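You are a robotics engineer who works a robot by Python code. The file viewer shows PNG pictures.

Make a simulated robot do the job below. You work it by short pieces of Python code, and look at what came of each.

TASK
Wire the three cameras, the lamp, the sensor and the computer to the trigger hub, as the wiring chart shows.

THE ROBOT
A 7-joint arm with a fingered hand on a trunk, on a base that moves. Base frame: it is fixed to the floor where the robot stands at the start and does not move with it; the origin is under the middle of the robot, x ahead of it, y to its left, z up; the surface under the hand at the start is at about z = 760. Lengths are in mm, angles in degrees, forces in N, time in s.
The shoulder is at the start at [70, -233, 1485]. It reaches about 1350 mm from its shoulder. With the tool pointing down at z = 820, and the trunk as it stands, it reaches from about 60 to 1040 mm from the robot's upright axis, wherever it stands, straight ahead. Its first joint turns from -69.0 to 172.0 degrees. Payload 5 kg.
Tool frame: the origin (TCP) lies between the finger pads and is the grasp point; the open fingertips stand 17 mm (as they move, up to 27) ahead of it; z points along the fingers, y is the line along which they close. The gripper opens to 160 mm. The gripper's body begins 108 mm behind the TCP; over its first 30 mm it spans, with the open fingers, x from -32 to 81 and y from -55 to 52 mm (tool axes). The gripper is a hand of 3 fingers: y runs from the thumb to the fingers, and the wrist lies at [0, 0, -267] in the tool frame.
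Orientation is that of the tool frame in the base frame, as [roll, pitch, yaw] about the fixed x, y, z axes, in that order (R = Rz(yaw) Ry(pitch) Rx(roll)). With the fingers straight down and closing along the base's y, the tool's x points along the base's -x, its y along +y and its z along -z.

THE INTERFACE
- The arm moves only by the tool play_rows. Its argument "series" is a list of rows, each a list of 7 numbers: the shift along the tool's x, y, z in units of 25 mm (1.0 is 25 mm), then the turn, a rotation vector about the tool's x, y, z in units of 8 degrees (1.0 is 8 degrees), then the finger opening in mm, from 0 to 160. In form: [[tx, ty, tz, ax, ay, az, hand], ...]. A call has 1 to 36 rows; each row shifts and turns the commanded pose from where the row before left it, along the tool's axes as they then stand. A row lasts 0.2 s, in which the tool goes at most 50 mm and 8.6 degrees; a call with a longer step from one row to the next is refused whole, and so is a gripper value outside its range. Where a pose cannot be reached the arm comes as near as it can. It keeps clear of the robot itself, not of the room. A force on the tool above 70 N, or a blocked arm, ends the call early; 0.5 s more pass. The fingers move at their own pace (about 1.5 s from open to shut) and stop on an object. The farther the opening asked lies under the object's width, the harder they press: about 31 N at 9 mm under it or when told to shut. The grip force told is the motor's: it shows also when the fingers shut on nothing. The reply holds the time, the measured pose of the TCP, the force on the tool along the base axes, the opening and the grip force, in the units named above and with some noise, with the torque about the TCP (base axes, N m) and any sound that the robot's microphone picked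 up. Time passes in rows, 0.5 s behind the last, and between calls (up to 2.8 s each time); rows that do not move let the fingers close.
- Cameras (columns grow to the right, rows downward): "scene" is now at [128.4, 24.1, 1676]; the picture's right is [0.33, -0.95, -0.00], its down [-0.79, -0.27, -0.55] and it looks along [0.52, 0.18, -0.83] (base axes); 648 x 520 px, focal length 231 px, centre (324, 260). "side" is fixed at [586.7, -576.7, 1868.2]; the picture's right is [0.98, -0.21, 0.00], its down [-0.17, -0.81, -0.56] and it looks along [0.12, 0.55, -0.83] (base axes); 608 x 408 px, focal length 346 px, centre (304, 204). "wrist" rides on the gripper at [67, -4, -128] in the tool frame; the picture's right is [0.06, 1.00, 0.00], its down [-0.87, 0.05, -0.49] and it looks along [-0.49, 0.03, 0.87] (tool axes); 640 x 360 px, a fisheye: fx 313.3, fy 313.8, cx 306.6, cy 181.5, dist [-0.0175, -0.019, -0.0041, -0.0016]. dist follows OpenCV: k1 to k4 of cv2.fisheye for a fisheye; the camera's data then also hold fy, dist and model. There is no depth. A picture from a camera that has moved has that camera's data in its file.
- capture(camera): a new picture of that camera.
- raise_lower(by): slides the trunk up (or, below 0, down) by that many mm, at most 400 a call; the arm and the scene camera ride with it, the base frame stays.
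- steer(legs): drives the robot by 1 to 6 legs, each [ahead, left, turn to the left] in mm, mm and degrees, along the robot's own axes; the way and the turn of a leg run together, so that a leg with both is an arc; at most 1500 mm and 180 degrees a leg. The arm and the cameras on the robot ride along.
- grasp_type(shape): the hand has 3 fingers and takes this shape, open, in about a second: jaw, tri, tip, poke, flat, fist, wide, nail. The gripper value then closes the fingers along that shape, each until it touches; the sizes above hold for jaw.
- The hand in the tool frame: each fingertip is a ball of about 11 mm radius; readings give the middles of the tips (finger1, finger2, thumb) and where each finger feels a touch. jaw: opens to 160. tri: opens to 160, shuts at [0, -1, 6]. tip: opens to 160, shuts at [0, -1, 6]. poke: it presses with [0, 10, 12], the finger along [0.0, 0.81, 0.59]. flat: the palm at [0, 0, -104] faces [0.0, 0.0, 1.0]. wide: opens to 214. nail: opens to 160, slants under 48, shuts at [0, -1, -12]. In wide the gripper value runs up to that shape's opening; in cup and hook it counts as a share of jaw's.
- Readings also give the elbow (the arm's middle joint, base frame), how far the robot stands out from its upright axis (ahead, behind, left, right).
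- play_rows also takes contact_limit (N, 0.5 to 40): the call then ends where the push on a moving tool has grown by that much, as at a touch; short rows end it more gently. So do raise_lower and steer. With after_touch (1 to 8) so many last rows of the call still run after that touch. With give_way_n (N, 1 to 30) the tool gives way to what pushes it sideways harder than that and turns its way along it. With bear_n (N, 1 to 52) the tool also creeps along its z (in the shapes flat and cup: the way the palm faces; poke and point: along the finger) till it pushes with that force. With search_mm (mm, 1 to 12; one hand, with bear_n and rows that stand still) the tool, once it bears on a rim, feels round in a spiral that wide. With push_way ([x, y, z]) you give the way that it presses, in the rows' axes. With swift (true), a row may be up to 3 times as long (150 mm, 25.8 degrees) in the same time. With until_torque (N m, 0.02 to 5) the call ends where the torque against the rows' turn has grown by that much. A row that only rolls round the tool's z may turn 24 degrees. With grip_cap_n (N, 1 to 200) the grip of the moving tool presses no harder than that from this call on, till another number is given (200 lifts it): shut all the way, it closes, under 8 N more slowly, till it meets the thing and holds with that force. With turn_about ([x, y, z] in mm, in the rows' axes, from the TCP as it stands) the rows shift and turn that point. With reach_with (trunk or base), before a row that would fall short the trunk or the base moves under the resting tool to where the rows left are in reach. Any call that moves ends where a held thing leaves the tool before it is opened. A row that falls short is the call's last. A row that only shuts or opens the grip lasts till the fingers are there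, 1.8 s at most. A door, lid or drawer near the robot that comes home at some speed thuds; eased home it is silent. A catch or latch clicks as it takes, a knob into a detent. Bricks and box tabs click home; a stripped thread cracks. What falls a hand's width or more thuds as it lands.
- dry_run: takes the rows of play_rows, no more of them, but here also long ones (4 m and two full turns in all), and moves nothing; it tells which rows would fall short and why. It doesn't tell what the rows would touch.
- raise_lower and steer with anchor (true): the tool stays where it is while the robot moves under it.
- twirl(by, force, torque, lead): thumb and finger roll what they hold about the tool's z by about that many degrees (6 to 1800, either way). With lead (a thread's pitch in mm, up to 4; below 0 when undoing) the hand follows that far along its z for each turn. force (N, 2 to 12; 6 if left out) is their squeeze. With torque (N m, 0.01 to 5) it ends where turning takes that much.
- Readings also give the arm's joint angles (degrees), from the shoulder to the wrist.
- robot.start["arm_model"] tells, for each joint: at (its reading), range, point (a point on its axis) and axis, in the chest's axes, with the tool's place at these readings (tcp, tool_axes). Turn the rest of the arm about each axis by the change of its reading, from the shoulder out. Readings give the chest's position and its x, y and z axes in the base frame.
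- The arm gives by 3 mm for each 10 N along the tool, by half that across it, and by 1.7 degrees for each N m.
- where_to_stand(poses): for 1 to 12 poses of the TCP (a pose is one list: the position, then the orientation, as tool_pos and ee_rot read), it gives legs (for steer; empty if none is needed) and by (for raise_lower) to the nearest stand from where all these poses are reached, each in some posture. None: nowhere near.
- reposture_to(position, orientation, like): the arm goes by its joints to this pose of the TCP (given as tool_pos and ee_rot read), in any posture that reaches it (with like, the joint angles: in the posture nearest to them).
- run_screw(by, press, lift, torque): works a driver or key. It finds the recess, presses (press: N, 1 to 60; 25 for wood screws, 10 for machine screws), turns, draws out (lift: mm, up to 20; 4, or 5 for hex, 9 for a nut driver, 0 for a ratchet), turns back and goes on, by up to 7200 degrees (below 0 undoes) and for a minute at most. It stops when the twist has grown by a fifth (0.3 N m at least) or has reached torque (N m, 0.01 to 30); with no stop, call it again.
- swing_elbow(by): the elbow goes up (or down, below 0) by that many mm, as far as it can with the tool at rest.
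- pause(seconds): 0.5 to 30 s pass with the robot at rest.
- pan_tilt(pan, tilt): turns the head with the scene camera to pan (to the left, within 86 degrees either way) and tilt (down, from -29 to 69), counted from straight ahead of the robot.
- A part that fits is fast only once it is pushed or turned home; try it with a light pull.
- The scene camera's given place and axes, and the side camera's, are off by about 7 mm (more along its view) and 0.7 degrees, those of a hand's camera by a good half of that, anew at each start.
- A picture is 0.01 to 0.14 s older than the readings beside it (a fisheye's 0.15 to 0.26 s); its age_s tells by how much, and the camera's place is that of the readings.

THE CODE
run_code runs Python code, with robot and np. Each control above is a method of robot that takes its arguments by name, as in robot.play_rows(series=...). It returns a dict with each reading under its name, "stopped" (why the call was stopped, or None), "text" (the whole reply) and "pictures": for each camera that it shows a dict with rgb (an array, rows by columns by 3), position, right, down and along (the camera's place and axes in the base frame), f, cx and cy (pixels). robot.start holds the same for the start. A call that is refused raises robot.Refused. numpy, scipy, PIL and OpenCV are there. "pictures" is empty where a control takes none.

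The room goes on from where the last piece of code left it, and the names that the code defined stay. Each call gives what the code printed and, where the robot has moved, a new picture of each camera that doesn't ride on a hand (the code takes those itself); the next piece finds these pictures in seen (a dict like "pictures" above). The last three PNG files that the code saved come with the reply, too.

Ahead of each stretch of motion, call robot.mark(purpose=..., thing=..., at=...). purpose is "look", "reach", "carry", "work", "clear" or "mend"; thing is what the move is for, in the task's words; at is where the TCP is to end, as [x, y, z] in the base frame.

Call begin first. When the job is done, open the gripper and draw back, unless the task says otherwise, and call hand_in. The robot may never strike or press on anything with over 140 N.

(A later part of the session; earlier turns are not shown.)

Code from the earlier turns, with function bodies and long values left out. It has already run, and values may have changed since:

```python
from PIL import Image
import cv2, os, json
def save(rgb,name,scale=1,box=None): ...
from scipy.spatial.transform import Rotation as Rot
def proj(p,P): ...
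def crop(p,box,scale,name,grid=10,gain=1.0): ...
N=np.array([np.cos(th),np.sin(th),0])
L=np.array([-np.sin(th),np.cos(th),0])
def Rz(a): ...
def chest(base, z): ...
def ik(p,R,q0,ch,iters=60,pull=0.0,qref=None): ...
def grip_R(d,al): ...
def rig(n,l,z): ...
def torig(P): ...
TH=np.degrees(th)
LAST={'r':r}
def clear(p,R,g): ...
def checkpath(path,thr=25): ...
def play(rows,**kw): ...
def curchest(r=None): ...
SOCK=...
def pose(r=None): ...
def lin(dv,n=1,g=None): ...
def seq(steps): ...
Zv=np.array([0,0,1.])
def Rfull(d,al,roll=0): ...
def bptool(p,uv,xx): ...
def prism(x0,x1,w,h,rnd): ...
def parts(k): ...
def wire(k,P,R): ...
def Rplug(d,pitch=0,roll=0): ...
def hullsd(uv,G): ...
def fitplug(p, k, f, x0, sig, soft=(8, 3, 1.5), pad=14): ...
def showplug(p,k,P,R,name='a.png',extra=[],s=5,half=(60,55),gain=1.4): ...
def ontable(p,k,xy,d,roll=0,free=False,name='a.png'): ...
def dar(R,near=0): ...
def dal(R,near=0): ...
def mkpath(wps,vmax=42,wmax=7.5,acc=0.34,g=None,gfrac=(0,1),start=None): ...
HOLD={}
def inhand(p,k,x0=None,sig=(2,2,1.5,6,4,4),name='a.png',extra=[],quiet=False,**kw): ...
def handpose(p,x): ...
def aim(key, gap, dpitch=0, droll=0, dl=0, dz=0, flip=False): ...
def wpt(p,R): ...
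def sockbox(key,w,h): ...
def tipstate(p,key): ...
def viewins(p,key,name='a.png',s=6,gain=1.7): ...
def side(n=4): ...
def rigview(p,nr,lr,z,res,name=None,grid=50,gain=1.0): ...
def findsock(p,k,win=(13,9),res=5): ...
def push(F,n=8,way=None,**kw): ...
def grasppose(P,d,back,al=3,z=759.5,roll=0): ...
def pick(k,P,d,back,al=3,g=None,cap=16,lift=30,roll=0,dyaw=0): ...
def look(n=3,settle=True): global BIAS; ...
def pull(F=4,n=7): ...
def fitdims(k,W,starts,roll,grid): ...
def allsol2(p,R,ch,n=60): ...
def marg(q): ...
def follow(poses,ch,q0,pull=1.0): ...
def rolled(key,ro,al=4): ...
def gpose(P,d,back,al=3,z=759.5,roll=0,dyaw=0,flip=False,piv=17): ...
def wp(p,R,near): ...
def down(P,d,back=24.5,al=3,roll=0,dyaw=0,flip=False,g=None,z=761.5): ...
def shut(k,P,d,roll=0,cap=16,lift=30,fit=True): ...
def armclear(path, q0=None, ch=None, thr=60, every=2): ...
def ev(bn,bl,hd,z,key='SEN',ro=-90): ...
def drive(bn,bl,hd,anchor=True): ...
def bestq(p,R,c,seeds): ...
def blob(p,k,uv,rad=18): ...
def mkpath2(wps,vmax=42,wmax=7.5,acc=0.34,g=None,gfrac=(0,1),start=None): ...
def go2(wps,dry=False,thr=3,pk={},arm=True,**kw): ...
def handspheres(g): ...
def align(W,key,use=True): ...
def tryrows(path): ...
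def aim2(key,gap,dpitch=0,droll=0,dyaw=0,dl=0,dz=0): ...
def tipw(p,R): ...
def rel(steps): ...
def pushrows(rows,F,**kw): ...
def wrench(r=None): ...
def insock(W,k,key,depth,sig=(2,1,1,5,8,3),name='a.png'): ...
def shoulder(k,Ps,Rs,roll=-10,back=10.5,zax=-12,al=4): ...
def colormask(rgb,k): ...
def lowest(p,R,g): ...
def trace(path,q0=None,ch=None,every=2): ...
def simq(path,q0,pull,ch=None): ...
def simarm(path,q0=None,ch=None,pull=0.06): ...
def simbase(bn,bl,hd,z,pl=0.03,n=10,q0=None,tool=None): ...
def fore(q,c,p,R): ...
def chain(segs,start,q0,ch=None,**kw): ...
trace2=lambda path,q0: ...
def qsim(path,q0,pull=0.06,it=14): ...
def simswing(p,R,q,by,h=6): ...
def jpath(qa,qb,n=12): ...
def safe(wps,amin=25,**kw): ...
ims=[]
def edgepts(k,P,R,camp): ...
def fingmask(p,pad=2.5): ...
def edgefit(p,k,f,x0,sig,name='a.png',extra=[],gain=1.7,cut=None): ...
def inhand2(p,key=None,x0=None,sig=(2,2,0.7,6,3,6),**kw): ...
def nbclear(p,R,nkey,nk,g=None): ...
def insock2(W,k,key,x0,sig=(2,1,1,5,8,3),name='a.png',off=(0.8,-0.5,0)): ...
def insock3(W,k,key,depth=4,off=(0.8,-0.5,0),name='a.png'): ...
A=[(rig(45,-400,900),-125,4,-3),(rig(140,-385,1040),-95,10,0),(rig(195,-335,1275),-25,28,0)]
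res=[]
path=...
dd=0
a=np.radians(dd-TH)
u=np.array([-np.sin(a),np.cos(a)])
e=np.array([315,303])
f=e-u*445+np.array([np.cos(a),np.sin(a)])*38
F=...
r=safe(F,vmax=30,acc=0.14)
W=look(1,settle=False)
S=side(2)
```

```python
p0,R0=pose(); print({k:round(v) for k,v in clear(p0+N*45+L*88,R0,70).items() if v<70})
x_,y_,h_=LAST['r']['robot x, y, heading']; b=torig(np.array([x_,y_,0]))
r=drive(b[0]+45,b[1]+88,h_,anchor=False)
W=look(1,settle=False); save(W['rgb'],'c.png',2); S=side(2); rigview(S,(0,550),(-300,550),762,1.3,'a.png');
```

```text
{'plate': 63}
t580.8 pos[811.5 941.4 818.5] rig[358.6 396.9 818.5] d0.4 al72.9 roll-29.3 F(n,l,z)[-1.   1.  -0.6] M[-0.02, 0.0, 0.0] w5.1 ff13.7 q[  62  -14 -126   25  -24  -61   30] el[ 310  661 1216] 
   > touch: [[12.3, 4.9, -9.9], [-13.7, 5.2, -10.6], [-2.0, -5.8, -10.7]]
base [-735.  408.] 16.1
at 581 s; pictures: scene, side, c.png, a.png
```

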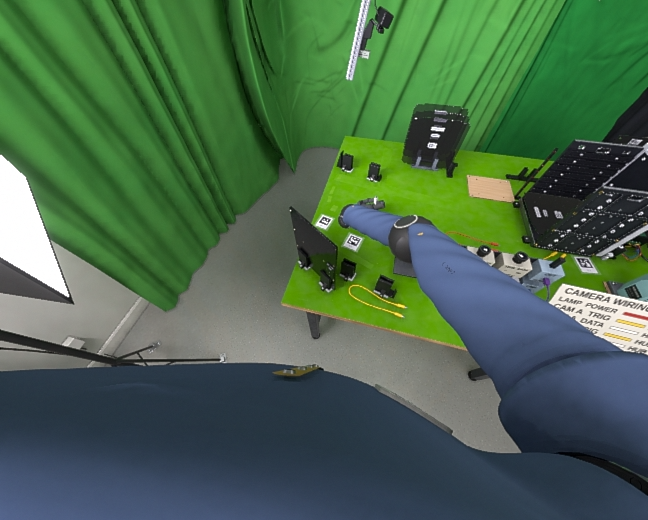

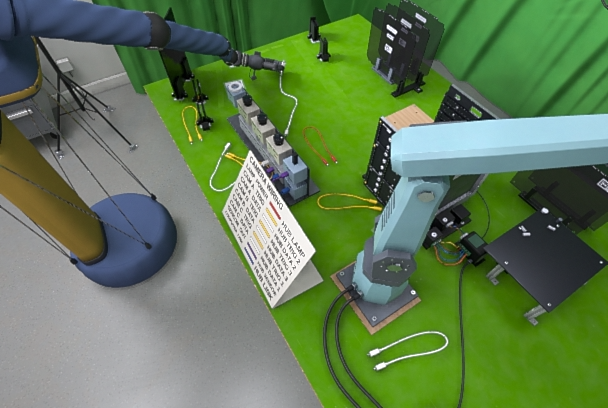

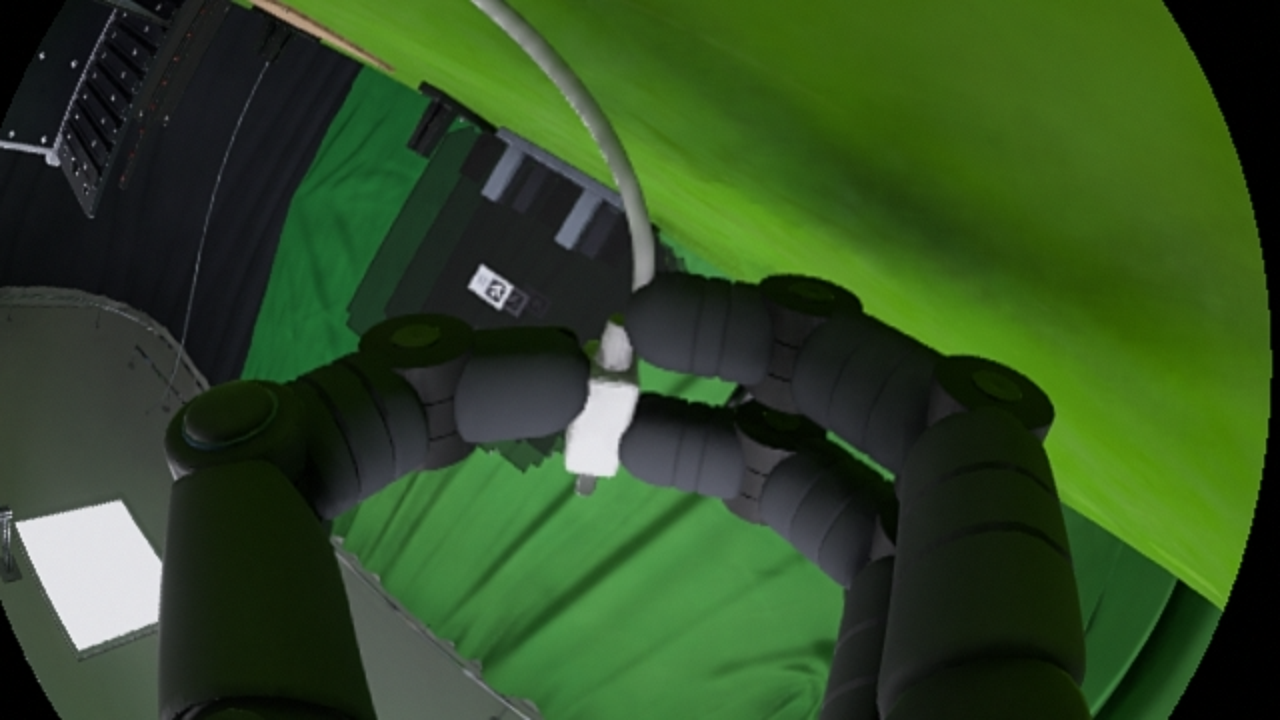

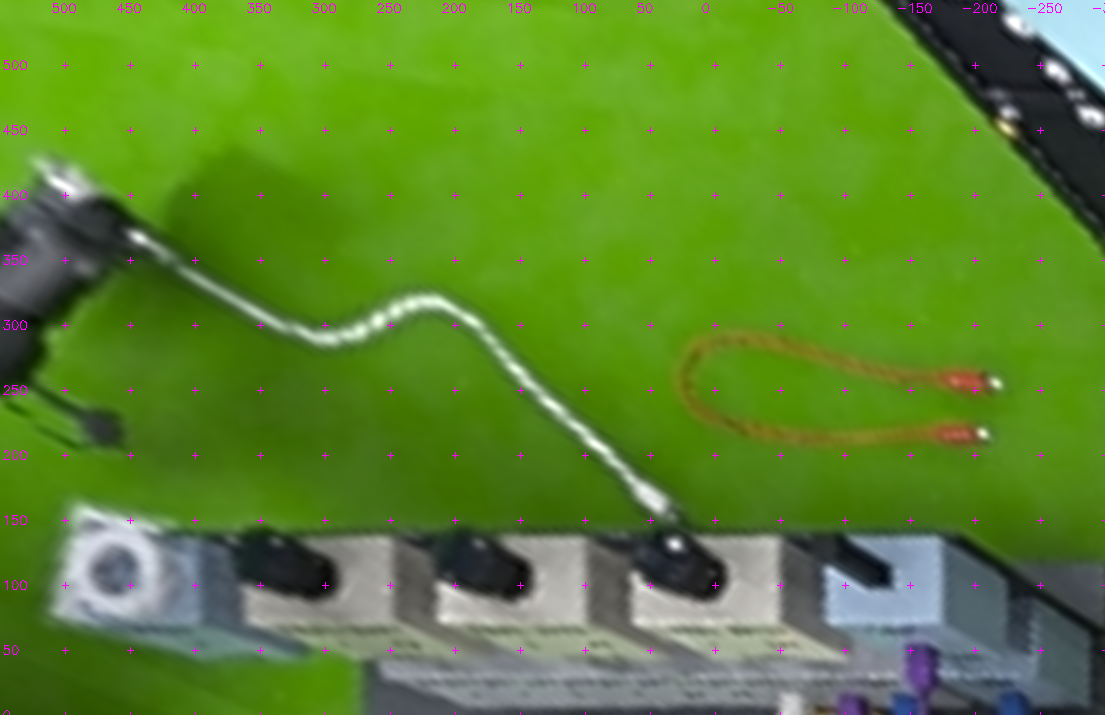

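```python
S=side(10); rigview(S,(110,230),(-20,130),764,7,'a.png',grid=20); crop(S,(255,55,325,150),10,'b.png')
for ro in(0,90):
    R=Rplug(-113,0,ro); P_=rig(167,48,765+ro/45)+R[:,0]*13; im=np.ascontiguousarray(cv2.resize(S['rgb'][120:145,275:300].astype(np.uint8),None,fx=20,fy=20,interpolation=cv2.INTER_CUBIC))
    for Ln in wire('white',P_,R):
        uv=(proj(S,Ln)-[275,120]+.5)*20; cv2.polylines(im,[uv.astype(np.int32)],False,(255,0,255),1)
    ims=[im] if ro==0 else ims+[im]
Image.fromarray(np.hstack(ims)).save('c.png')
```

```text
at 581 s; pictures: a.png, b.png, c.png
```

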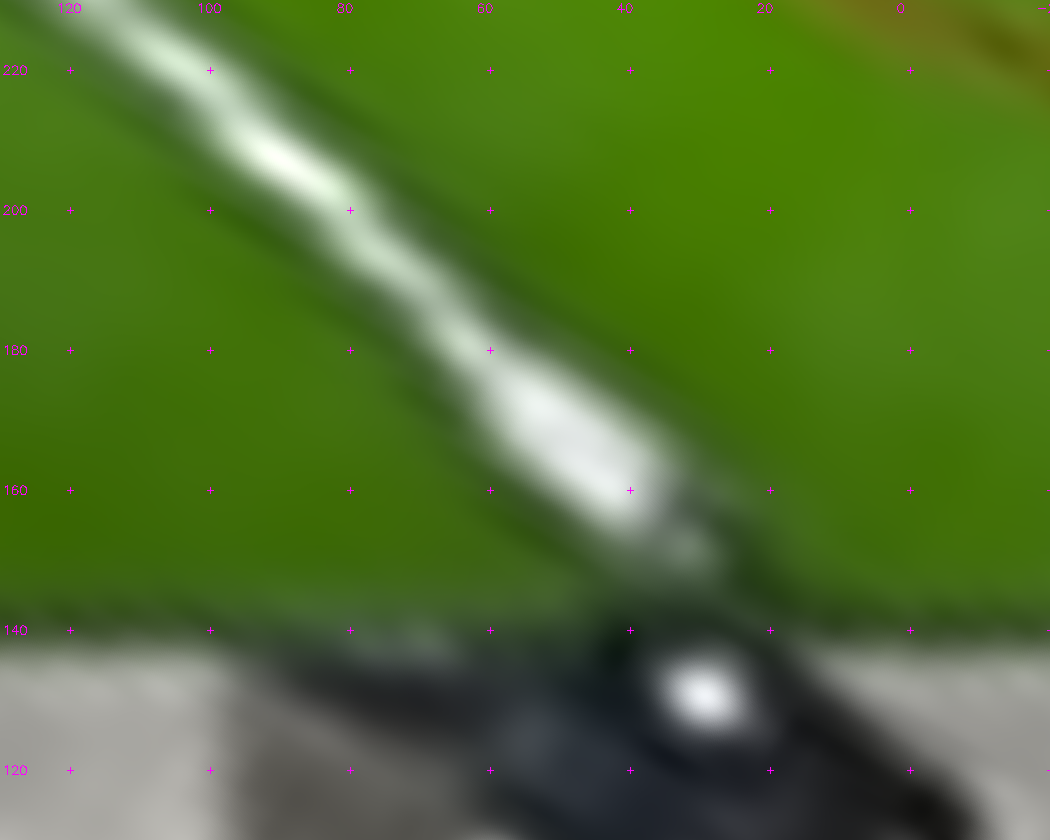

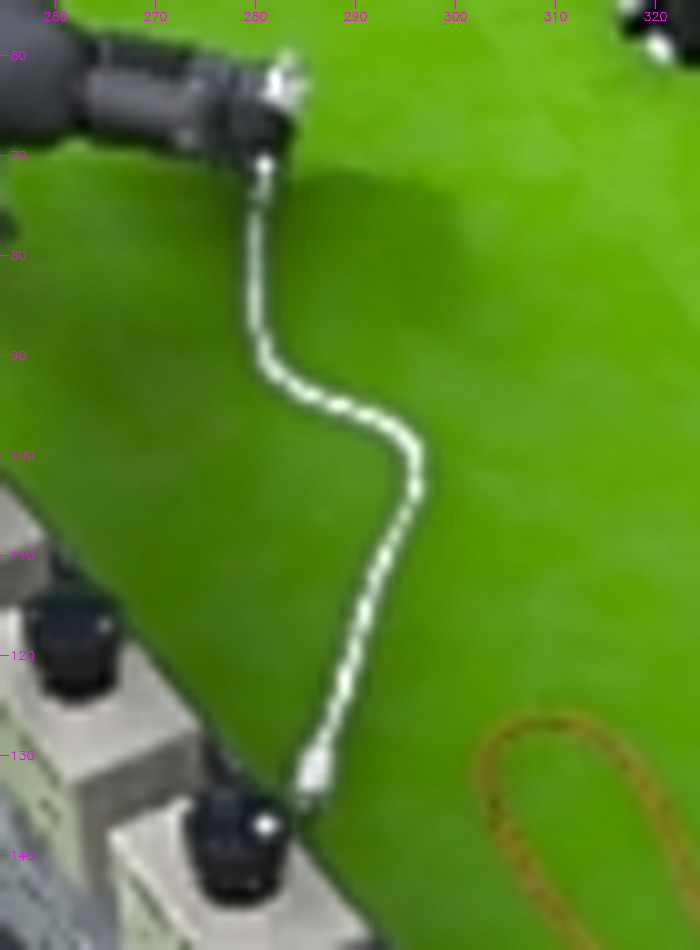

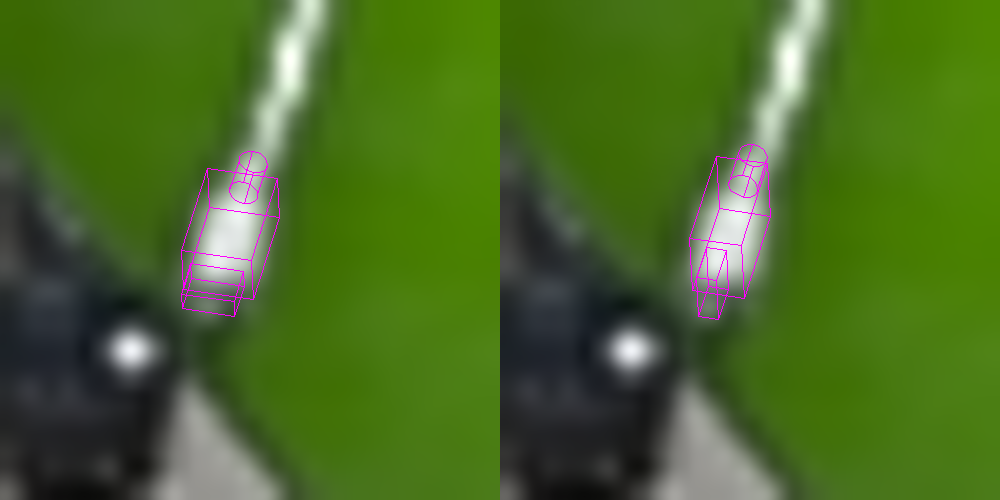

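```python
robot.mark(purpose='clear',thing='white cable (camera A data)',at=[float(v) for v in pose()[0]])
r=play(seq([(0*Zv,1,25),(0*Zv,3,72)]))
W=look(1); save(np.clip(W['rgb']*1.0,0,255),'c.png',2)
S=side(6); rigview(S,(100,500),(-50,500),764,2,'a.png'); rigview(S,(110,230),(-20,130),764,7,'b.png',grid=20);
```

```text
t584.5 pos[811.8 939.7 818.7] rig[358.3 395.2 818.7] d0.1 al73.1 roll-29.1 F(n,l,z)[ 0.8  0.1 -0.7] M[-0.03, 0.01, 0.0] w71.5 ff0.0 q[  62  -14 -126   25  -24  -61   30] el[ 311  658 1217] 
   > mean force: [0.06, 0.11, 0.06]
   > joints allow a turn about the tool's z of: [210.0, -220.0]
at 585 s; pictures: scene, side, c.png, a.png, b.png
```

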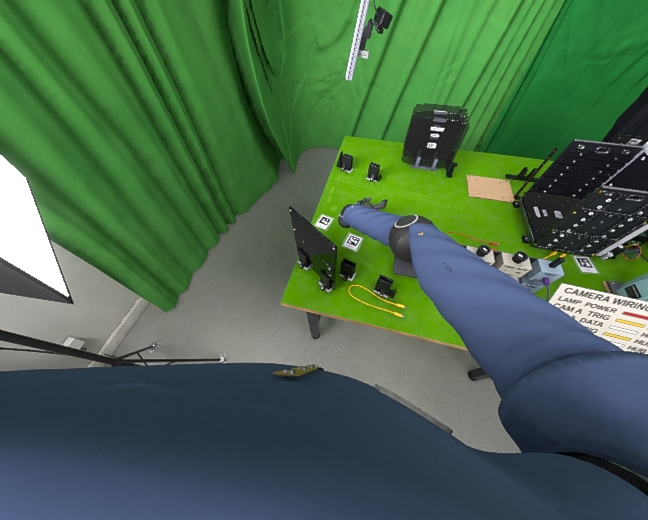

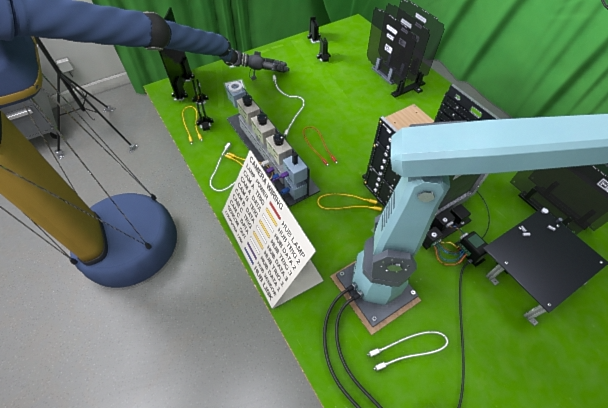

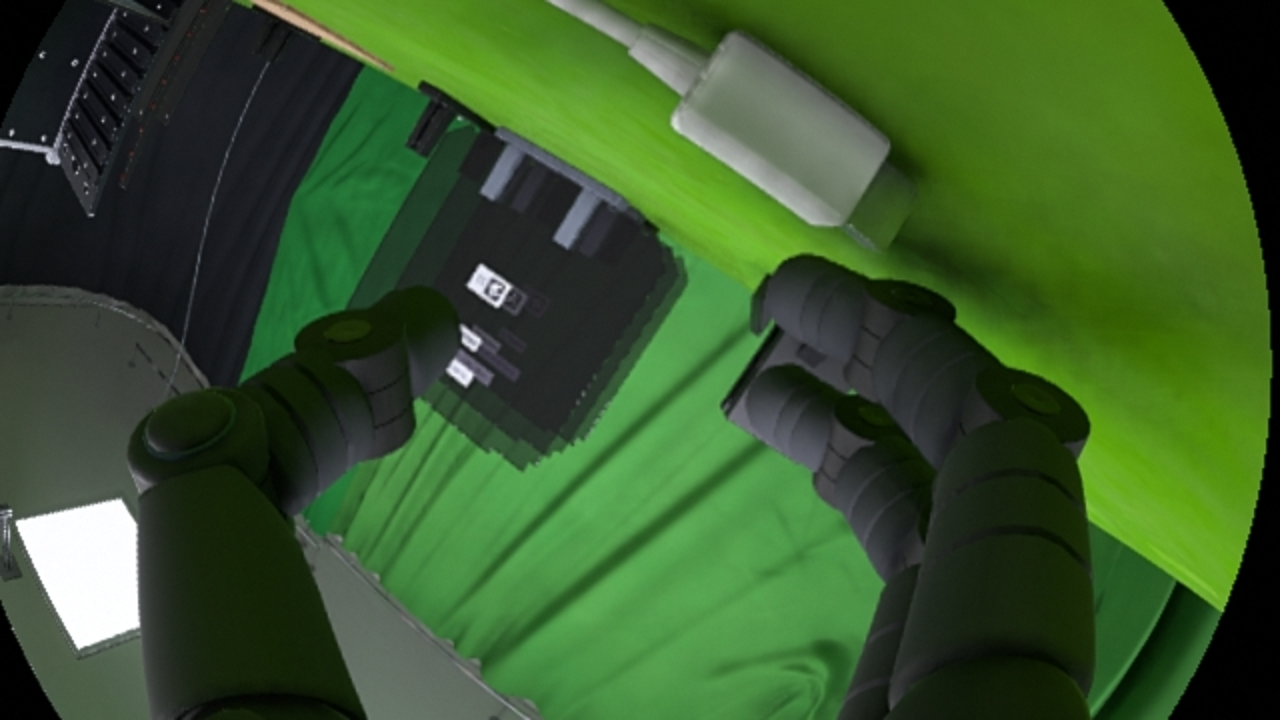

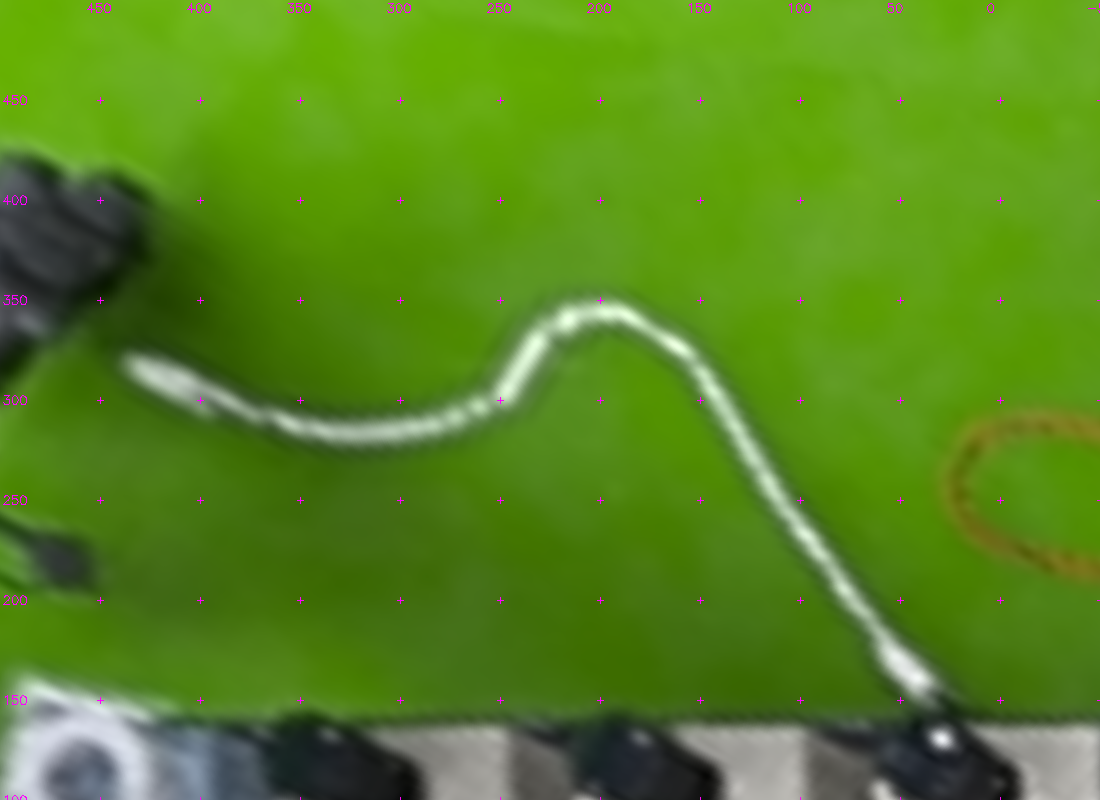

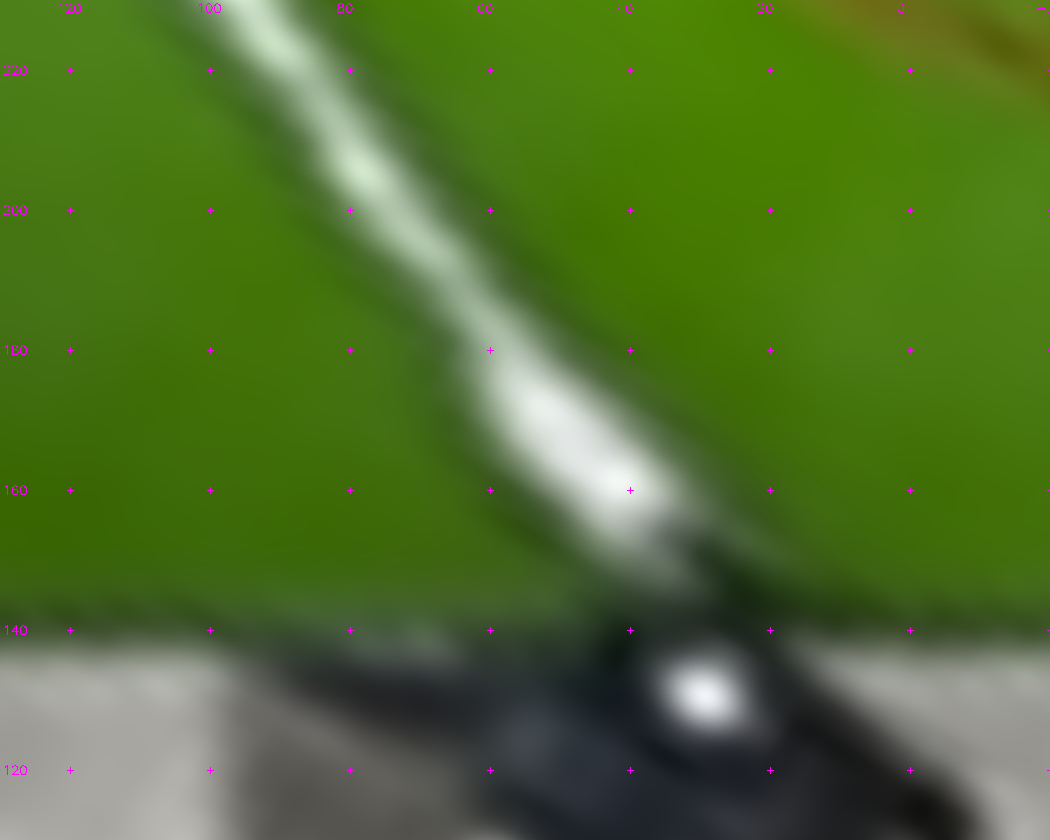

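```python
d=-118; P=rig(165,46,765)+Rplug(d)[:,0]*13
pg,Rg=gpose(P,d,25.5,4,792); out=[]
for w1,w2 in(((rig(335,335,905),8,55,-8),(rig(275,220,950),5,20,0)),((rig(335,335,905),8,55,-8),(rig(275,220,950),-10,20,8)),((rig(335,335,905),15,55,-10),(rig(275,220,940),10,25,0)),((rig(335,335,905),0,55,-12),(rig(275,220,930),-15,22,5))):
    wps=[w1,w2,(rig(215,105,900),-60,6,0),(pg+Zv*30,d+5,4,0),(pg,Rg)]
    path=mkpath2(wps,vmax=40,acc=0.3,g=28); print(len(path),checkpath(path,40),[simarm(path,pull=p_) for p_ in(0.02,0.06,0.12)]); out.append(wps)
```

```text
28 {'rig': (39, 23)} [('plate', 32, 0.4, array([ 64.,  21., -72.,  40., -79., -23., 148.]), array([-206.,  -31., 1260.])), ('plate', 32, 0.0, array([ 65.,  21., -77.,  41., -78., -20., 149.]), array([-203.,  -33., 1269.])), ('plate', 33, 0.0, array([ 67.,  21., -83.,  42., -76., -15., 152.]), array([-198.,  -35., 1281.]))]
27 {'rig': (39, 22)} [('plate', 33, 1.7, array([ 64.,  21., -72.,  40., -79., -23., 148.]), array([-206.,  -31., 1259.])), ('plate', 33, 1.5, array([ 65.,  21., -76.,  40., -78., -21., 149.]), array([-204.,  -32., 1267.])), ('plate', 34, 0.0, array([ 66.,  21., -81.,  41., -77., -17., 151.]), array([-200.,  -34., 1277.]))]
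29 {'rig': (39, 24)} [('plate', 33, 0.0, array([ 65.,  21., -78.,  41., -78., -19., 150.]), array([-202.,  -33., 1271.])), ('plate', 33, 0.0, array([ 66.,  21., -80.,  41., -77., -17., 151.]), array([-200.,  -34., 1276.])), ('plate', 34, 0.0, array([ 67.,  22., -84.,  42., -76., -14., 152.]), array([-197.,  -35., 1284.]))]
26 {'rig': (39, 21)} [('plate', 30, 7.7, array([ 64.,  21., -73.,  40., -79., -23., 148.]), array([-206.,  -31., 1261.])), ('plate', 31, 9.5, array([ 65.,  21., -76.,  40., -78., -20., 149.]), array([-203.,  -32., 1267.])), ('plate', 32, 16.6, array([ 66.,  21., -80.,  41., -77., -17., 151.]), array([-200.,  -34., 1276.]))]
at 585 s; pictures: none, as the robot has not moved
```

```python
robot.mark(purpose='reach',thing='white cable (camera A data)',at=[float(v) for v in pg-Zv*32])
r=safe(out[2],vmax=40,acc=0.3,g=28,gfrac=(0.2,0.7)); print(torig(np.array(r['elbow'])).round())
W=look(2); save(np.clip(W['rgb']*1.2,0,255),'c.png',2)
P0,d0=ontable(W,'white',rig(165,46,0)[:2],d,roll=0); P9,d9=ontable(W,'white',rig(165,46,0)[:2],d,roll=90,name='b.png')
```

```text
arm ('plate', 33, 0.0, array([ 66.,  21., -80.,  41., -77., -17., 151.]), array([-200.,  -34., 1276.]))
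t591.4 pos[755.8 554.1 793. ] rig[173.6  52.1 793. ] d-117.7 al4.2 roll-0.3 F(n,l,z)[0.2 0.6 0.1] M[-0.01, 0.0, 0.0] w26.7 ff0.1 q[ 69  22 -88  45 -75 -11 155] el[ 442  337 1295] 
   > joints allow a turn about the tool's z of: [20.0, -360.0]
[-196.  -44. 1295.]
white mid [ 745.3  538.2 -117.7] front [739.2 526.6 764.9] rms 0.331
white mid [ 745.6  539.1 -117.5] front [739.5 527.5 767. ] rms 0.098
at 592 s; pictures: scene, side, c.png, a.png, b.png
```

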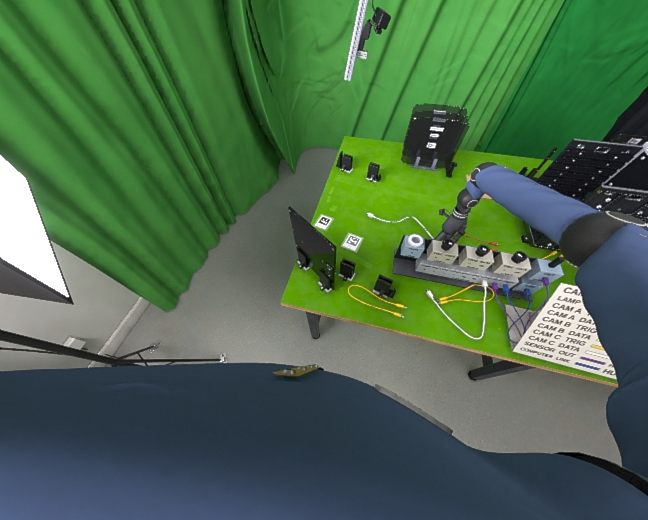

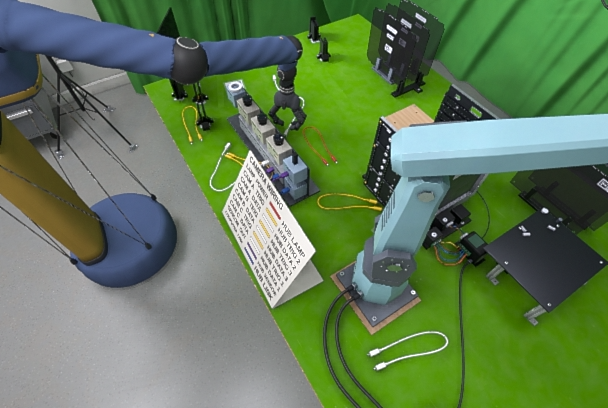

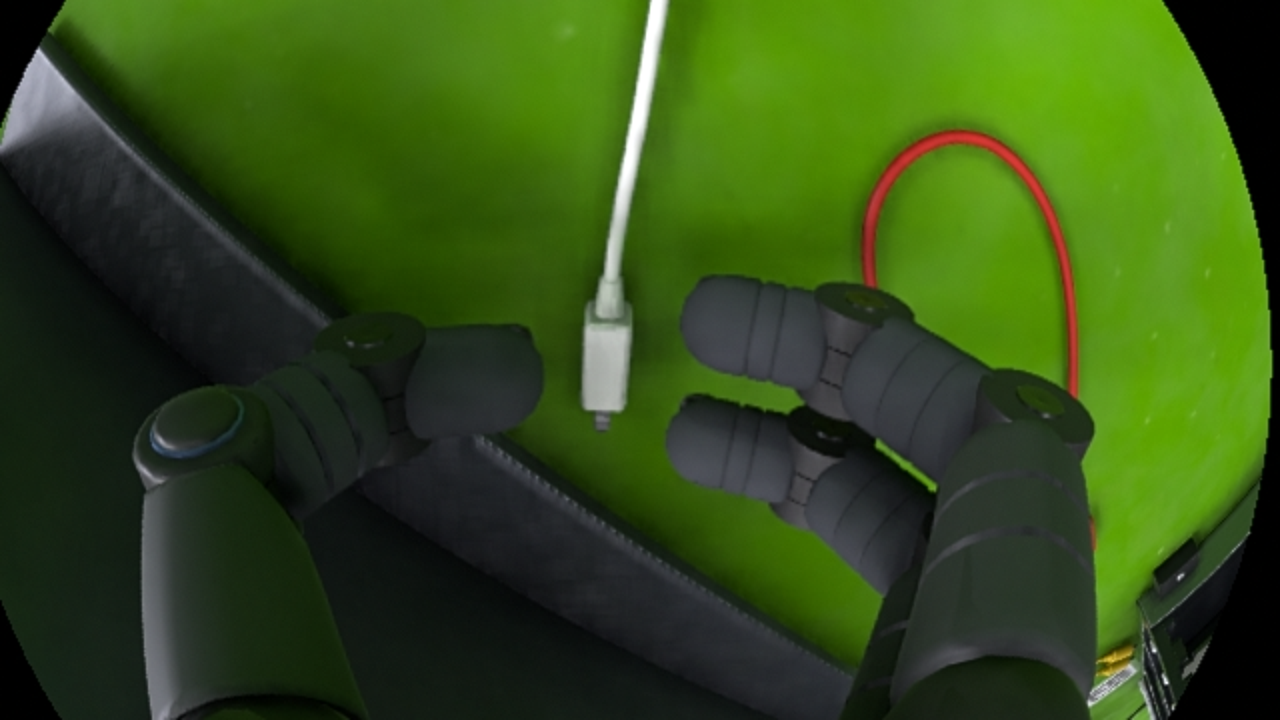

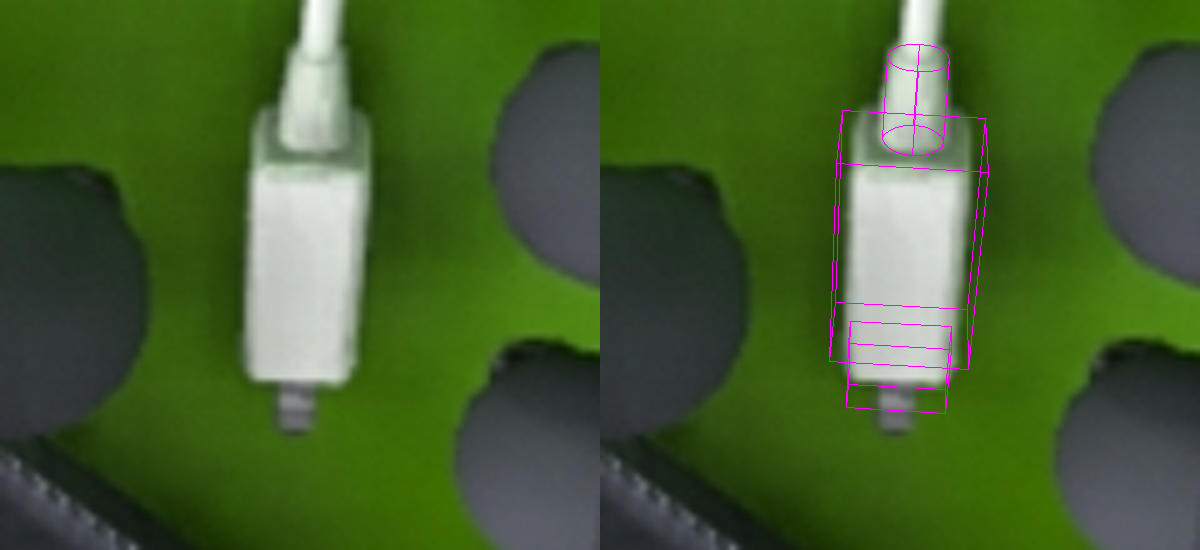

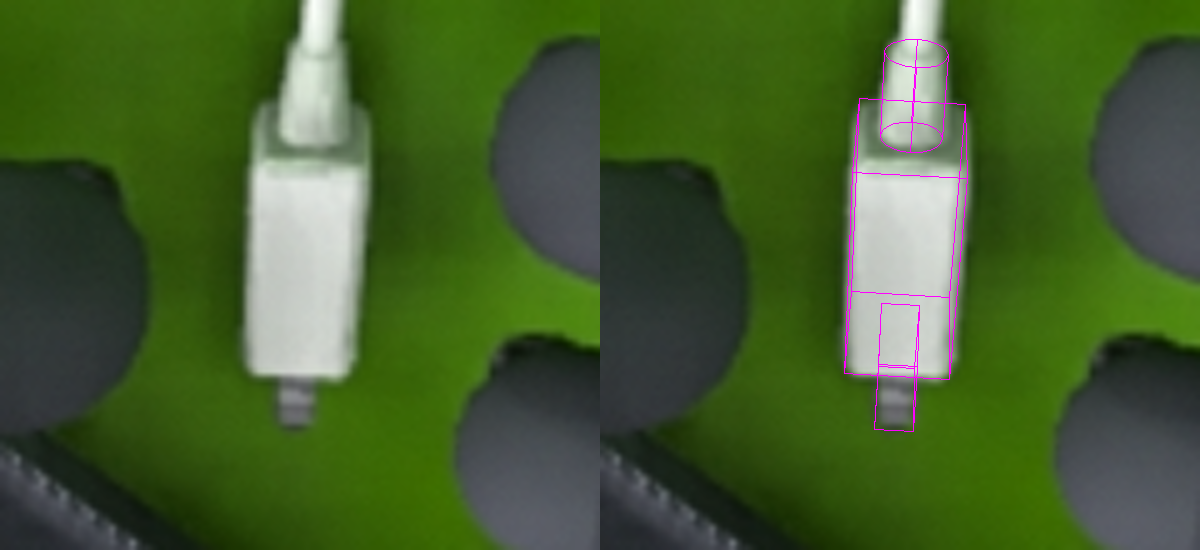

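```python
P,d=P9,d9
def evs(bn,bl,hd,z,p,R,seeds=([60,29,-101,70,-38,-107,-18],[70,30,-110,80,-60,-80,30],[80,20,-130,80,-50,-90,20])):
    b=rig(bn,bl,0); c=chest((b[0],b[1],hd),z); best=None
    for s in seeds:
        q,e,P_=ik(p,R,np.array(s,float),c,60,0.3)
        if e<1 and q[2]<-40 and (best is None or marg(q)>marg(best)): best=q
    if best is None: return None
    return round(float(marg(best))),simarm([(p,R)],best,c,0)
for key in('BD','CD'):
    p_,R_=rolled(key,-88); print(key,{k:round(v) for k,v in clear(p_,R_,10).items() if v<60})
    for bn,bl,hd in((-735,408,16),(-735,408,-10),(-760,520,0),(-760,600,-5),(-760,600,16),(-760,700,-5),(-760,700,16),(-700,700,0),(-760,800,0),(-760,800,16)):
        print(bn,bl,hd,evs(bn,bl,hd,1487,p_,R_))
```

```text
BD {'rig': -1, 'lens': 12, 'clamp1': 11}
-735 408 16 None
-735 408 -10 None
-760 520 0 None
-760 600 -5 (3, ('rig', 2, 0.0, array([  57.,   18.,  -94.,   62.,  -30., -112.,  -29.]), array([-436.,   43., 1188.])))
-760 600 16 None
-760 700 -5 (12, ('rig', 2, 0.0, array([  60.,   20.,  -97.,   56.,  -37., -103.,  -22.]), array([-438.,  119., 1213.])))
-760 700 16 (5, ('rig', 2, 0.0, array([  47.,   47.,  -82.,   73.,  -27., -110.,  -29.]), array([-425.,   57., 1215.])))
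-700 700 0 (5, ('rig', 2, 0.0, array([  55.,   33.,  -93.,   71.,  -31., -110.,  -26.]), array([-427.,   59., 1208.])))
-760 800 0 (24, ('rig', 2, 0.0, array([  63.,   24., -101.,   47.,  -56.,  -91.,   -1.]), array([-401.,  212., 1241.])))
-760 800 16 (15, ('rig', 2, 0.0, array([  51.,   49.,  -87.,   65.,  -33., -100.,  -22.]), array([-422.,  141., 1243.])))
CD {'rig': -1, 'lens': 12}
-735 408 16 None
-735 408 -10 None
-760 520 0 (5, ('rig', 2, 0.0, array([  56.,   26.,  -92.,   64.,  -31., -110.,  -28.]), array([-435.,  -69., 1197.])))
-760 600 -5 (15, ('rig', 2, 0.0, array([  60.,   17.,  -95.,   49.,  -56., -100.,   -4.]), array([-418.,   38., 1217.])))
-760 600 16 (8, ('rig', 2, 0.0, array([  48.,   48.,  -82.,   71.,  -28., -107.,  -27.]), array([-426.,  -48., 1222.])))
-760 700 -5 (31, ('rig', 2, 0.0, array([  65.,   17., -110.,   40.,  -49.,  -84.,   -6.]), array([-403.,  130., 1249.])))
-760 700 16 (19, ('rig', 2, 0.0, array([ 53.,  46., -87.,  58., -56., -96.,  -0.]), array([-397.,   59., 1243.])))
-700 700 0 (19, ('rig', 2, 0.0, array([ 61.,  32., -98.,  57., -56., -96.,  -1.]), array([-400.,   58., 1242.])))
-760 800 0 (36, ('rig', 2, 0.0, array([  64.,   27., -111.,   38.,  -27.,  -78.,  -24.]), array([-414.,  191., 1253.])))
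-760 800 16 (35, ('rig', 2, 0.0, array([  61.,   46., -106.,   48.,  -48.,  -80.,   -1.]), array([-371.,  160., 1278.])))
at 592 s; pictures: none, as the robot has not moved
```

```python
HOLD.update(k='white',x=np.array([-25,-1.5,-6,0,3.5,88.]))
pg,Rg=gpose(P,d,25,4,760)
A=[(rig(205,90,880),-105,6,0),(rig(280,230,1120),-45,18,0),(rig(290,275,1330),10,32,0),(rig(190,240,1458),30,36,0),(rig(-20,215,1460),34,36,0),(rig(-185,172,1400),36,36,0)]
q1=chain([A],(pg+Zv*30,Rg),LAST['r']['joint angles'],vmax=30,acc=0.13)
pa,Ra=aim2('BD',14); print(np.round(dar(Ra),1))
B=[(rig(-185,168,1230),38,38,-5),(rig(-180,85,1115),40,40,-20),(rig(-135,5,1005),35,33,-48),(rig(-80,-36,930),29,17,-75),(pa,Ra)]
for bn,bl,hd in((-760,720,0),(-760,760,0),(-790,760,5),(-760,800,5),(-800,800,10)):
    q2,c,e=simbase(bn,bl,hd,1487,q0=q1,tool=(A[-1][0],Rfull(*A[-1][1:]))); print(bn,bl,hd,q2.round(),round(e,1))
    q3=chain([B],(A[-1][0],Rfull(*A[-1][1:])),q2,c,vmax=30,acc=0.14)
    p5,R5=aim2('BD',-4); C_=[(p5,R5)]+[(p5+(rolled('BD',ro)[0]-rolled('BD',-88)[0]),rolled('BD',ro,5)[1]) for ro in(-60,-35,-12)]
    q4=chain([C_],(pa,Ra),q3,c,vmax=30,acc=0.3)
    D_=[(rig(-62,-45,890),20,5,-12),(rig(-50,-60,805),20,4,-12)]; chain([D_],C_[-1],q4,c)
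```

```text
47 {} ('lens', 95, 55.7, array([ 134.,   58., -101.,  144.,  -73.,   -0.,   74.]), array([-470., -306., 1708.]))
[ 20.    3.5 -88. ]
-760 720 0 [ 123.   70. -102.  123.  -65.    8.   22.] 0.0
30 {'rig': (21, 29), 'lens': (33, 29), 'clamp1': (-10, 27)} ('clamp1', -1, 0.0, array([  62.,   30., -112.,   65.,   20., -105.,  -66.]), array([-444.,   93., 1238.]))
14 {'rig': (3, 1), 'lens': (15, 1), 'clamp1': (0, 0)} ('rig', 5, 0.0, array([  33.,   12.,    5.,   72.,   -8.,  -96., -113.]), array([-501.,  251., 1049.]))
5 {'rig': (18, 0), 'lens': (31, 0)} ('lens', 76, 0.0, array([  31.,   13.,    5.,   65.,  -11.,  -88., -110.]), array([-522.,  245., 1040.]))
-760 760 0 [ 122.   72. -103.  119.  -66.    9.   17.] 0.0
30 {'rig': (21, 29), 'lens': (33, 29), 'clamp1': (-10, 27)} ('clamp1', -1, 0.0, array([  61.,   31., -112.,   62.,   23., -101.,  -69.]), array([-452.,  127., 1237.]))
14 {'rig': (3, 1), 'lens': (15, 1), 'clamp1': (0, 0)} ('rig', 5, 0.0, array([  35.,   13.,    8.,   68.,  -12.,  -94., -112.]), array([-492.,  271., 1065.]))
5 {'rig': (18, 0), 'lens': (31, 0)} ('lens', 76, 0.0, array([  33.,   15.,    6.,   60.,  -15.,  -85., -109.]), array([-512.,  261., 1058.]))
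-790 760 5 [ 123.   75. -103.  118.  -68.    8.   17.] 0.0
30 {'rig': (21, 29), 'lens': (33, 29), 'clamp1': (-10, 27)} ('clamp1', -1, 0.0, array([  59.,   35., -107.,   61.,   17., -100.,  -64.]), array([-458.,  130., 1235.]))
14 {'rig': (3, 1), 'lens': (15, 1), 'clamp1': (0, 0)} ('rig', 5, 0.0, array([  35.,   16.,   12.,   66.,  -18.,  -93., -106.]), array([-494.,  267., 1072.]))
5 {'rig': (18, 0), 'lens': (31, 0)} ('lens', 76, 0.0, array([  33.,   19.,   10.,   58.,  -20.,  -84., -103.]), array([-515.,  253., 1067.]))
-760 800 5 [ 124.   80. -102.  117.  -70.   10.   12.] 0.0
30 {'rig': (21, 29), 'lens': (33, 29), 'clamp1': (-10, 27)} ('clamp1', -1, 0.0, array([  59.,   38., -109.,   62.,   25.,  -99.,  -70.]), array([-451.,  148., 1242.]))
14 {'rig': (3, 1), 'lens': (15, 1), 'clamp1': (0, 0)} ('rig', 5, 0.0, array([  34.,   18.,   15.,   66.,  -17.,  -93., -111.]), array([-478.,  294., 1071.]))
5 {'rig': (18, 0), 'lens': (31, 0)} ('lens', 76, 0.0, array([  33.,   20.,   13.,   58.,  -19.,  -84., -108.]), array([-498.,  280., 1067.]))
-800 800 10 [ 125.   83. -102.  115.  -73.    9.   11.] 0.0
30 {'rig': (21, 29), 'lens': (33, 29), 'clamp1': (-10, 27)} ('clamp1', -1, 0.0, array([  57.,   41., -102.,   60.,   15.,  -97.,  -63.]), array([-462.,  158., 1238.]))
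14 {'rig': (3, 1), 'lens': (15, 1), 'clamp1': (0, 0)} ('rig', 5, 0.0, array([  36.,   22.,   18.,   61.,  -27.,  -91., -101.]), array([-482.,  282., 1090.]))
5 {'rig': (18, 0), 'lens': (31, 0)} ('lens', 76, 0.0, array([ 34.,  25.,  14.,  53., -27., -81., -98.]), array([-503.,  264., 1088.]))
at 592 s; pictures: none, as the robot has not moved
```

```python
def basemove(bn,bl,hd,p,R,z=None):
    c0=curchest(); b=rig(bn,bl,0); c=chest((b[0],b[1],hd),z or c0[0][2]); dR=c[1]@Rz(LAST['r']['robot x, y, heading'][2]).T
    return c,c[0]+dR@(p-c0[0]),dR@R
A=[(rig(205,90,880),-105,6,0),(rig(280,230,1120),-45,18,0),(rig(295,285,1330),20,32,0),(rig(270,290,1465),50,38,0)]
q1=chain([A],(pg+Zv*30,Rg),LAST['r']['joint angles'],vmax=32,acc=0.16)
pa,Ra=aim2('CD',14)
def about(key,ro,al,gap,back=25,zax=-6):
    R=Rot.from_rotvec(N*np.radians(ro)).as_matrix()@grip_R(TH,al); l,z=SOCK[key]; return rig(-gap,l,z)-R@np.array([-back,-1,zax]),R
for bn,bl,hd in((-760,600,-5),(-760,640,-5),(-780,640,0),(-760,680,0)):
    c,p1,R1=basemove(bn,bl,hd,A[-1][0],Rfull(*A[-1][1:])); print(bn,bl,hd,torig(p1).round(),np.round(dar(R1)))
    A2=[(rig(-20,150,1468),32,37,0),(rig(-150,128,1400),34,37,0),(rig(-183,122,1300),36,38,0)]
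    B=[(rig(-183,118,1225),38,38,-5),(rig(-175,15,1110),42,40,-18),(rig(-130,-90,1005),35,34,-46),(rig(-80,-150,930),30,17,-75),(pa,Ra)]
    q3=chain([A2,B],(p1,R1),q1,c,vmax=30,acc=0.14)
    C_=[about('CD',-88,3.5,6)]+[about('CD',ro,al,6) for ro,al in((-65,8),(-40,8),(-12,4))]
    q4=chain([C_],(pa,Ra),q3,c,vmax=30,acc=0.3)
    D_=[(rig(-55,-155,900),20,4,-12),(rig(-62,-90,860),20,4,-12),(rig(-50,-60,805),20,4,-12)]; chain([D_],C_[-1],q4,c)
```

```text
31 {} ('lens', 96, 0.8, array([ 117.,   29., -103.,   83.,  -57.,    8.,   27.]), array([-239., -106., 1708.]))
-760 600 -5 [ 137.  131. 1465.] [29. 38.  0.]
21 {} ('light', 457, 0.0, array([107.,  62., -98., 128., -57.,  -6.,  26.]), array([-736., -195., 1572.]))
28 {'rig': (21, 27), 'lens': (33, 27)} ('rig', 22, 0.0, array([  62.,   24., -113.,   61.,   19., -102.,  -66.]), array([-456.,  -12., 1231.]))
14 {'rig': (4, 13), 'lens': (16, 13), 'chart': (24, 13)} ('rig', 7, 0.0, array([  37.,    9.,    1.,   67.,  -15.,  -95., -106.]), array([-502.,  122., 1069.]))
7 {'rig': (14, 0), 'lens': (26, 0), 'chart': (28, 0)} ('lens', 76, 0.0, array([ 28.,   7.,  -5.,  72., -15., -92., -98.]), array([-552.,  171., 1016.]))
-760 640 -5 [ 137.  171. 1465.] [29. 38.  0.]
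21 {} ('light', 425, 0.0, array([106.,  65., -97., 125., -56.,  -3.,  21.]), array([-761., -159., 1563.]))
28 {'rig': (21, 27), 'lens': (33, 27)} ('rig', 22, 0.0, array([  62.,   24., -112.,   57.,   23.,  -98.,  -71.]), array([-463.,   24., 1228.]))
14 {'rig': (4, 13), 'lens': (16, 13), 'chart': (24, 13)} ('rig', 7, 0.0, array([  39.,   11.,    2.,   62.,  -18.,  -93., -105.]), array([-494.,  139., 1088.]))
7 {'rig': (14, 0), 'lens': (26, 0), 'chart': (28, 0)} ('lens', 76, 0.0, array([ 30.,   9.,  -3.,  69., -19., -90., -97.]), array([-544.,  192., 1028.]))
-780 640 0 [ 155.  251. 1465.] [34. 38.  0.]
22 {} ('light', 362, 0.0, array([107.,  69., -98., 125., -58.,  -4.,  21.]), array([-758., -162., 1554.]))
28 {'rig': (21, 27), 'lens': (33, 27)} ('rig', 22, 0.0, array([  61.,   29., -110.,   58.,   21.,  -99.,  -69.]), array([-463.,   20., 1230.]))
14 {'rig': (4, 13), 'lens': (16, 13), 'chart': (24, 13)} ('rig', 7, 0.0, array([  38.,   14.,    6.,   62.,  -20.,  -93., -104.]), array([-494.,  138., 1087.]))
7 {'rig': (14, 0), 'lens': (26, 0), 'chart': (28, 0)} ('lens', 76, 0.0, array([ 29.,  11.,   1.,  69., -20., -90., -96.]), array([-544.,  190., 1028.]))
-760 680 0 [ 175.  291. 1465.] [34. 38.  0.]
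23 {} ('light', 319, 0.0, array([107.,  74., -98., 124., -58.,  -1.,  17.]), array([-778., -124., 1543.]))
28 {'rig': (21, 27), 'lens': (33, 27)} ('rig', 22, 0.0, array([  60.,   31., -110.,   57.,   28.,  -96.,  -74.]), array([-461.,   45., 1230.]))
14 {'rig': (4, 13), 'lens': (16, 13), 'chart': (24, 13)} ('rig', 7, 0.0, array([  39.,   16.,    9.,   61.,  -21.,  -92., -106.]), array([-481.,  160., 1094.]))
7 {'rig': (14, 0), 'lens': (26, 0), 'chart': (28, 0)} ('lens', 76, 0.0, array([ 29.,  13.,   4.,  68., -22., -89., -98.]), array([-532.,  216., 1030.]))
at 592 s; pictures: none, as the robot has not moved
```

```python
r=down(P,d,back=25.3,al=4,g=23)
W=look(1,settle=False); P,d=ontable(W,'white',(P-Rplug(d)[:,0]*13.1)[:2],d,roll=90,name='b.png'); t,R=W['tool']; xt=R.T@(P-t); print(xt.round(1),t.round(1))
if abs(xt[0]+25.2)<1.6 and abs(xt[1]+1)<3:
    r=play(lin([0,0,0],1,0),bear_n=3,grip_cap_n=5)
    robot.mark(purpose='carry',thing='white cable (camera A data)',at=[float(v) for v in pa])
    r=play(seq([(0*Zv,1,0),(Zv*14,2,0),(Zv*16,1,0)]),grip_cap_n=15); print(r['fingertips'])
    W=look(2,settle=False); HOLD['x']=inhand(W,'white',sig=(2,2,1.5,6,4,6),name=None); x=inhand2(W)
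```

```text
t593.7 pos[752.  550.1 760.7] rig[168.7  49.6 760.7] d-117.8 al4.1 roll0.2 F(n,l,z)[ 0.6 -0.2 -0.4] M[0.02, 0.03, -0.05] w21.8 ff0.0 q[ 67  22 -88  42 -73 -11 153] el[ 430  347 1283] 
   > joints allow a turn about the tool's z of: [30.0, -360.0]
t594.8 pos[752.6 550.7 759.7] rig[169.4  49.9 759.7] d-117.7 al3.8 roll0.3 F(n,l,z)[ 0.4 -0.7  3.7] M[0.02, -0.07, -0.05] w22.2 ff0.0 q[ 67  21 -88  42 -72 -11 153] el[ 434  346 1278] 
   > mean force: [0.19, -0.19, 1.12]
   > touch: [[21.3, 13.9, -2.4], -, -]
   > joints allow a turn about the tool's z of: [30.0, -360.0]
white mid [ 745.5  539.4 -117.7] front [739.4 527.7 767. ] rms 0.098
[-27.   -1.6  -5.8] [753.3 550.4 759.4]
at 595 s; pictures: scene, side, b.png
```

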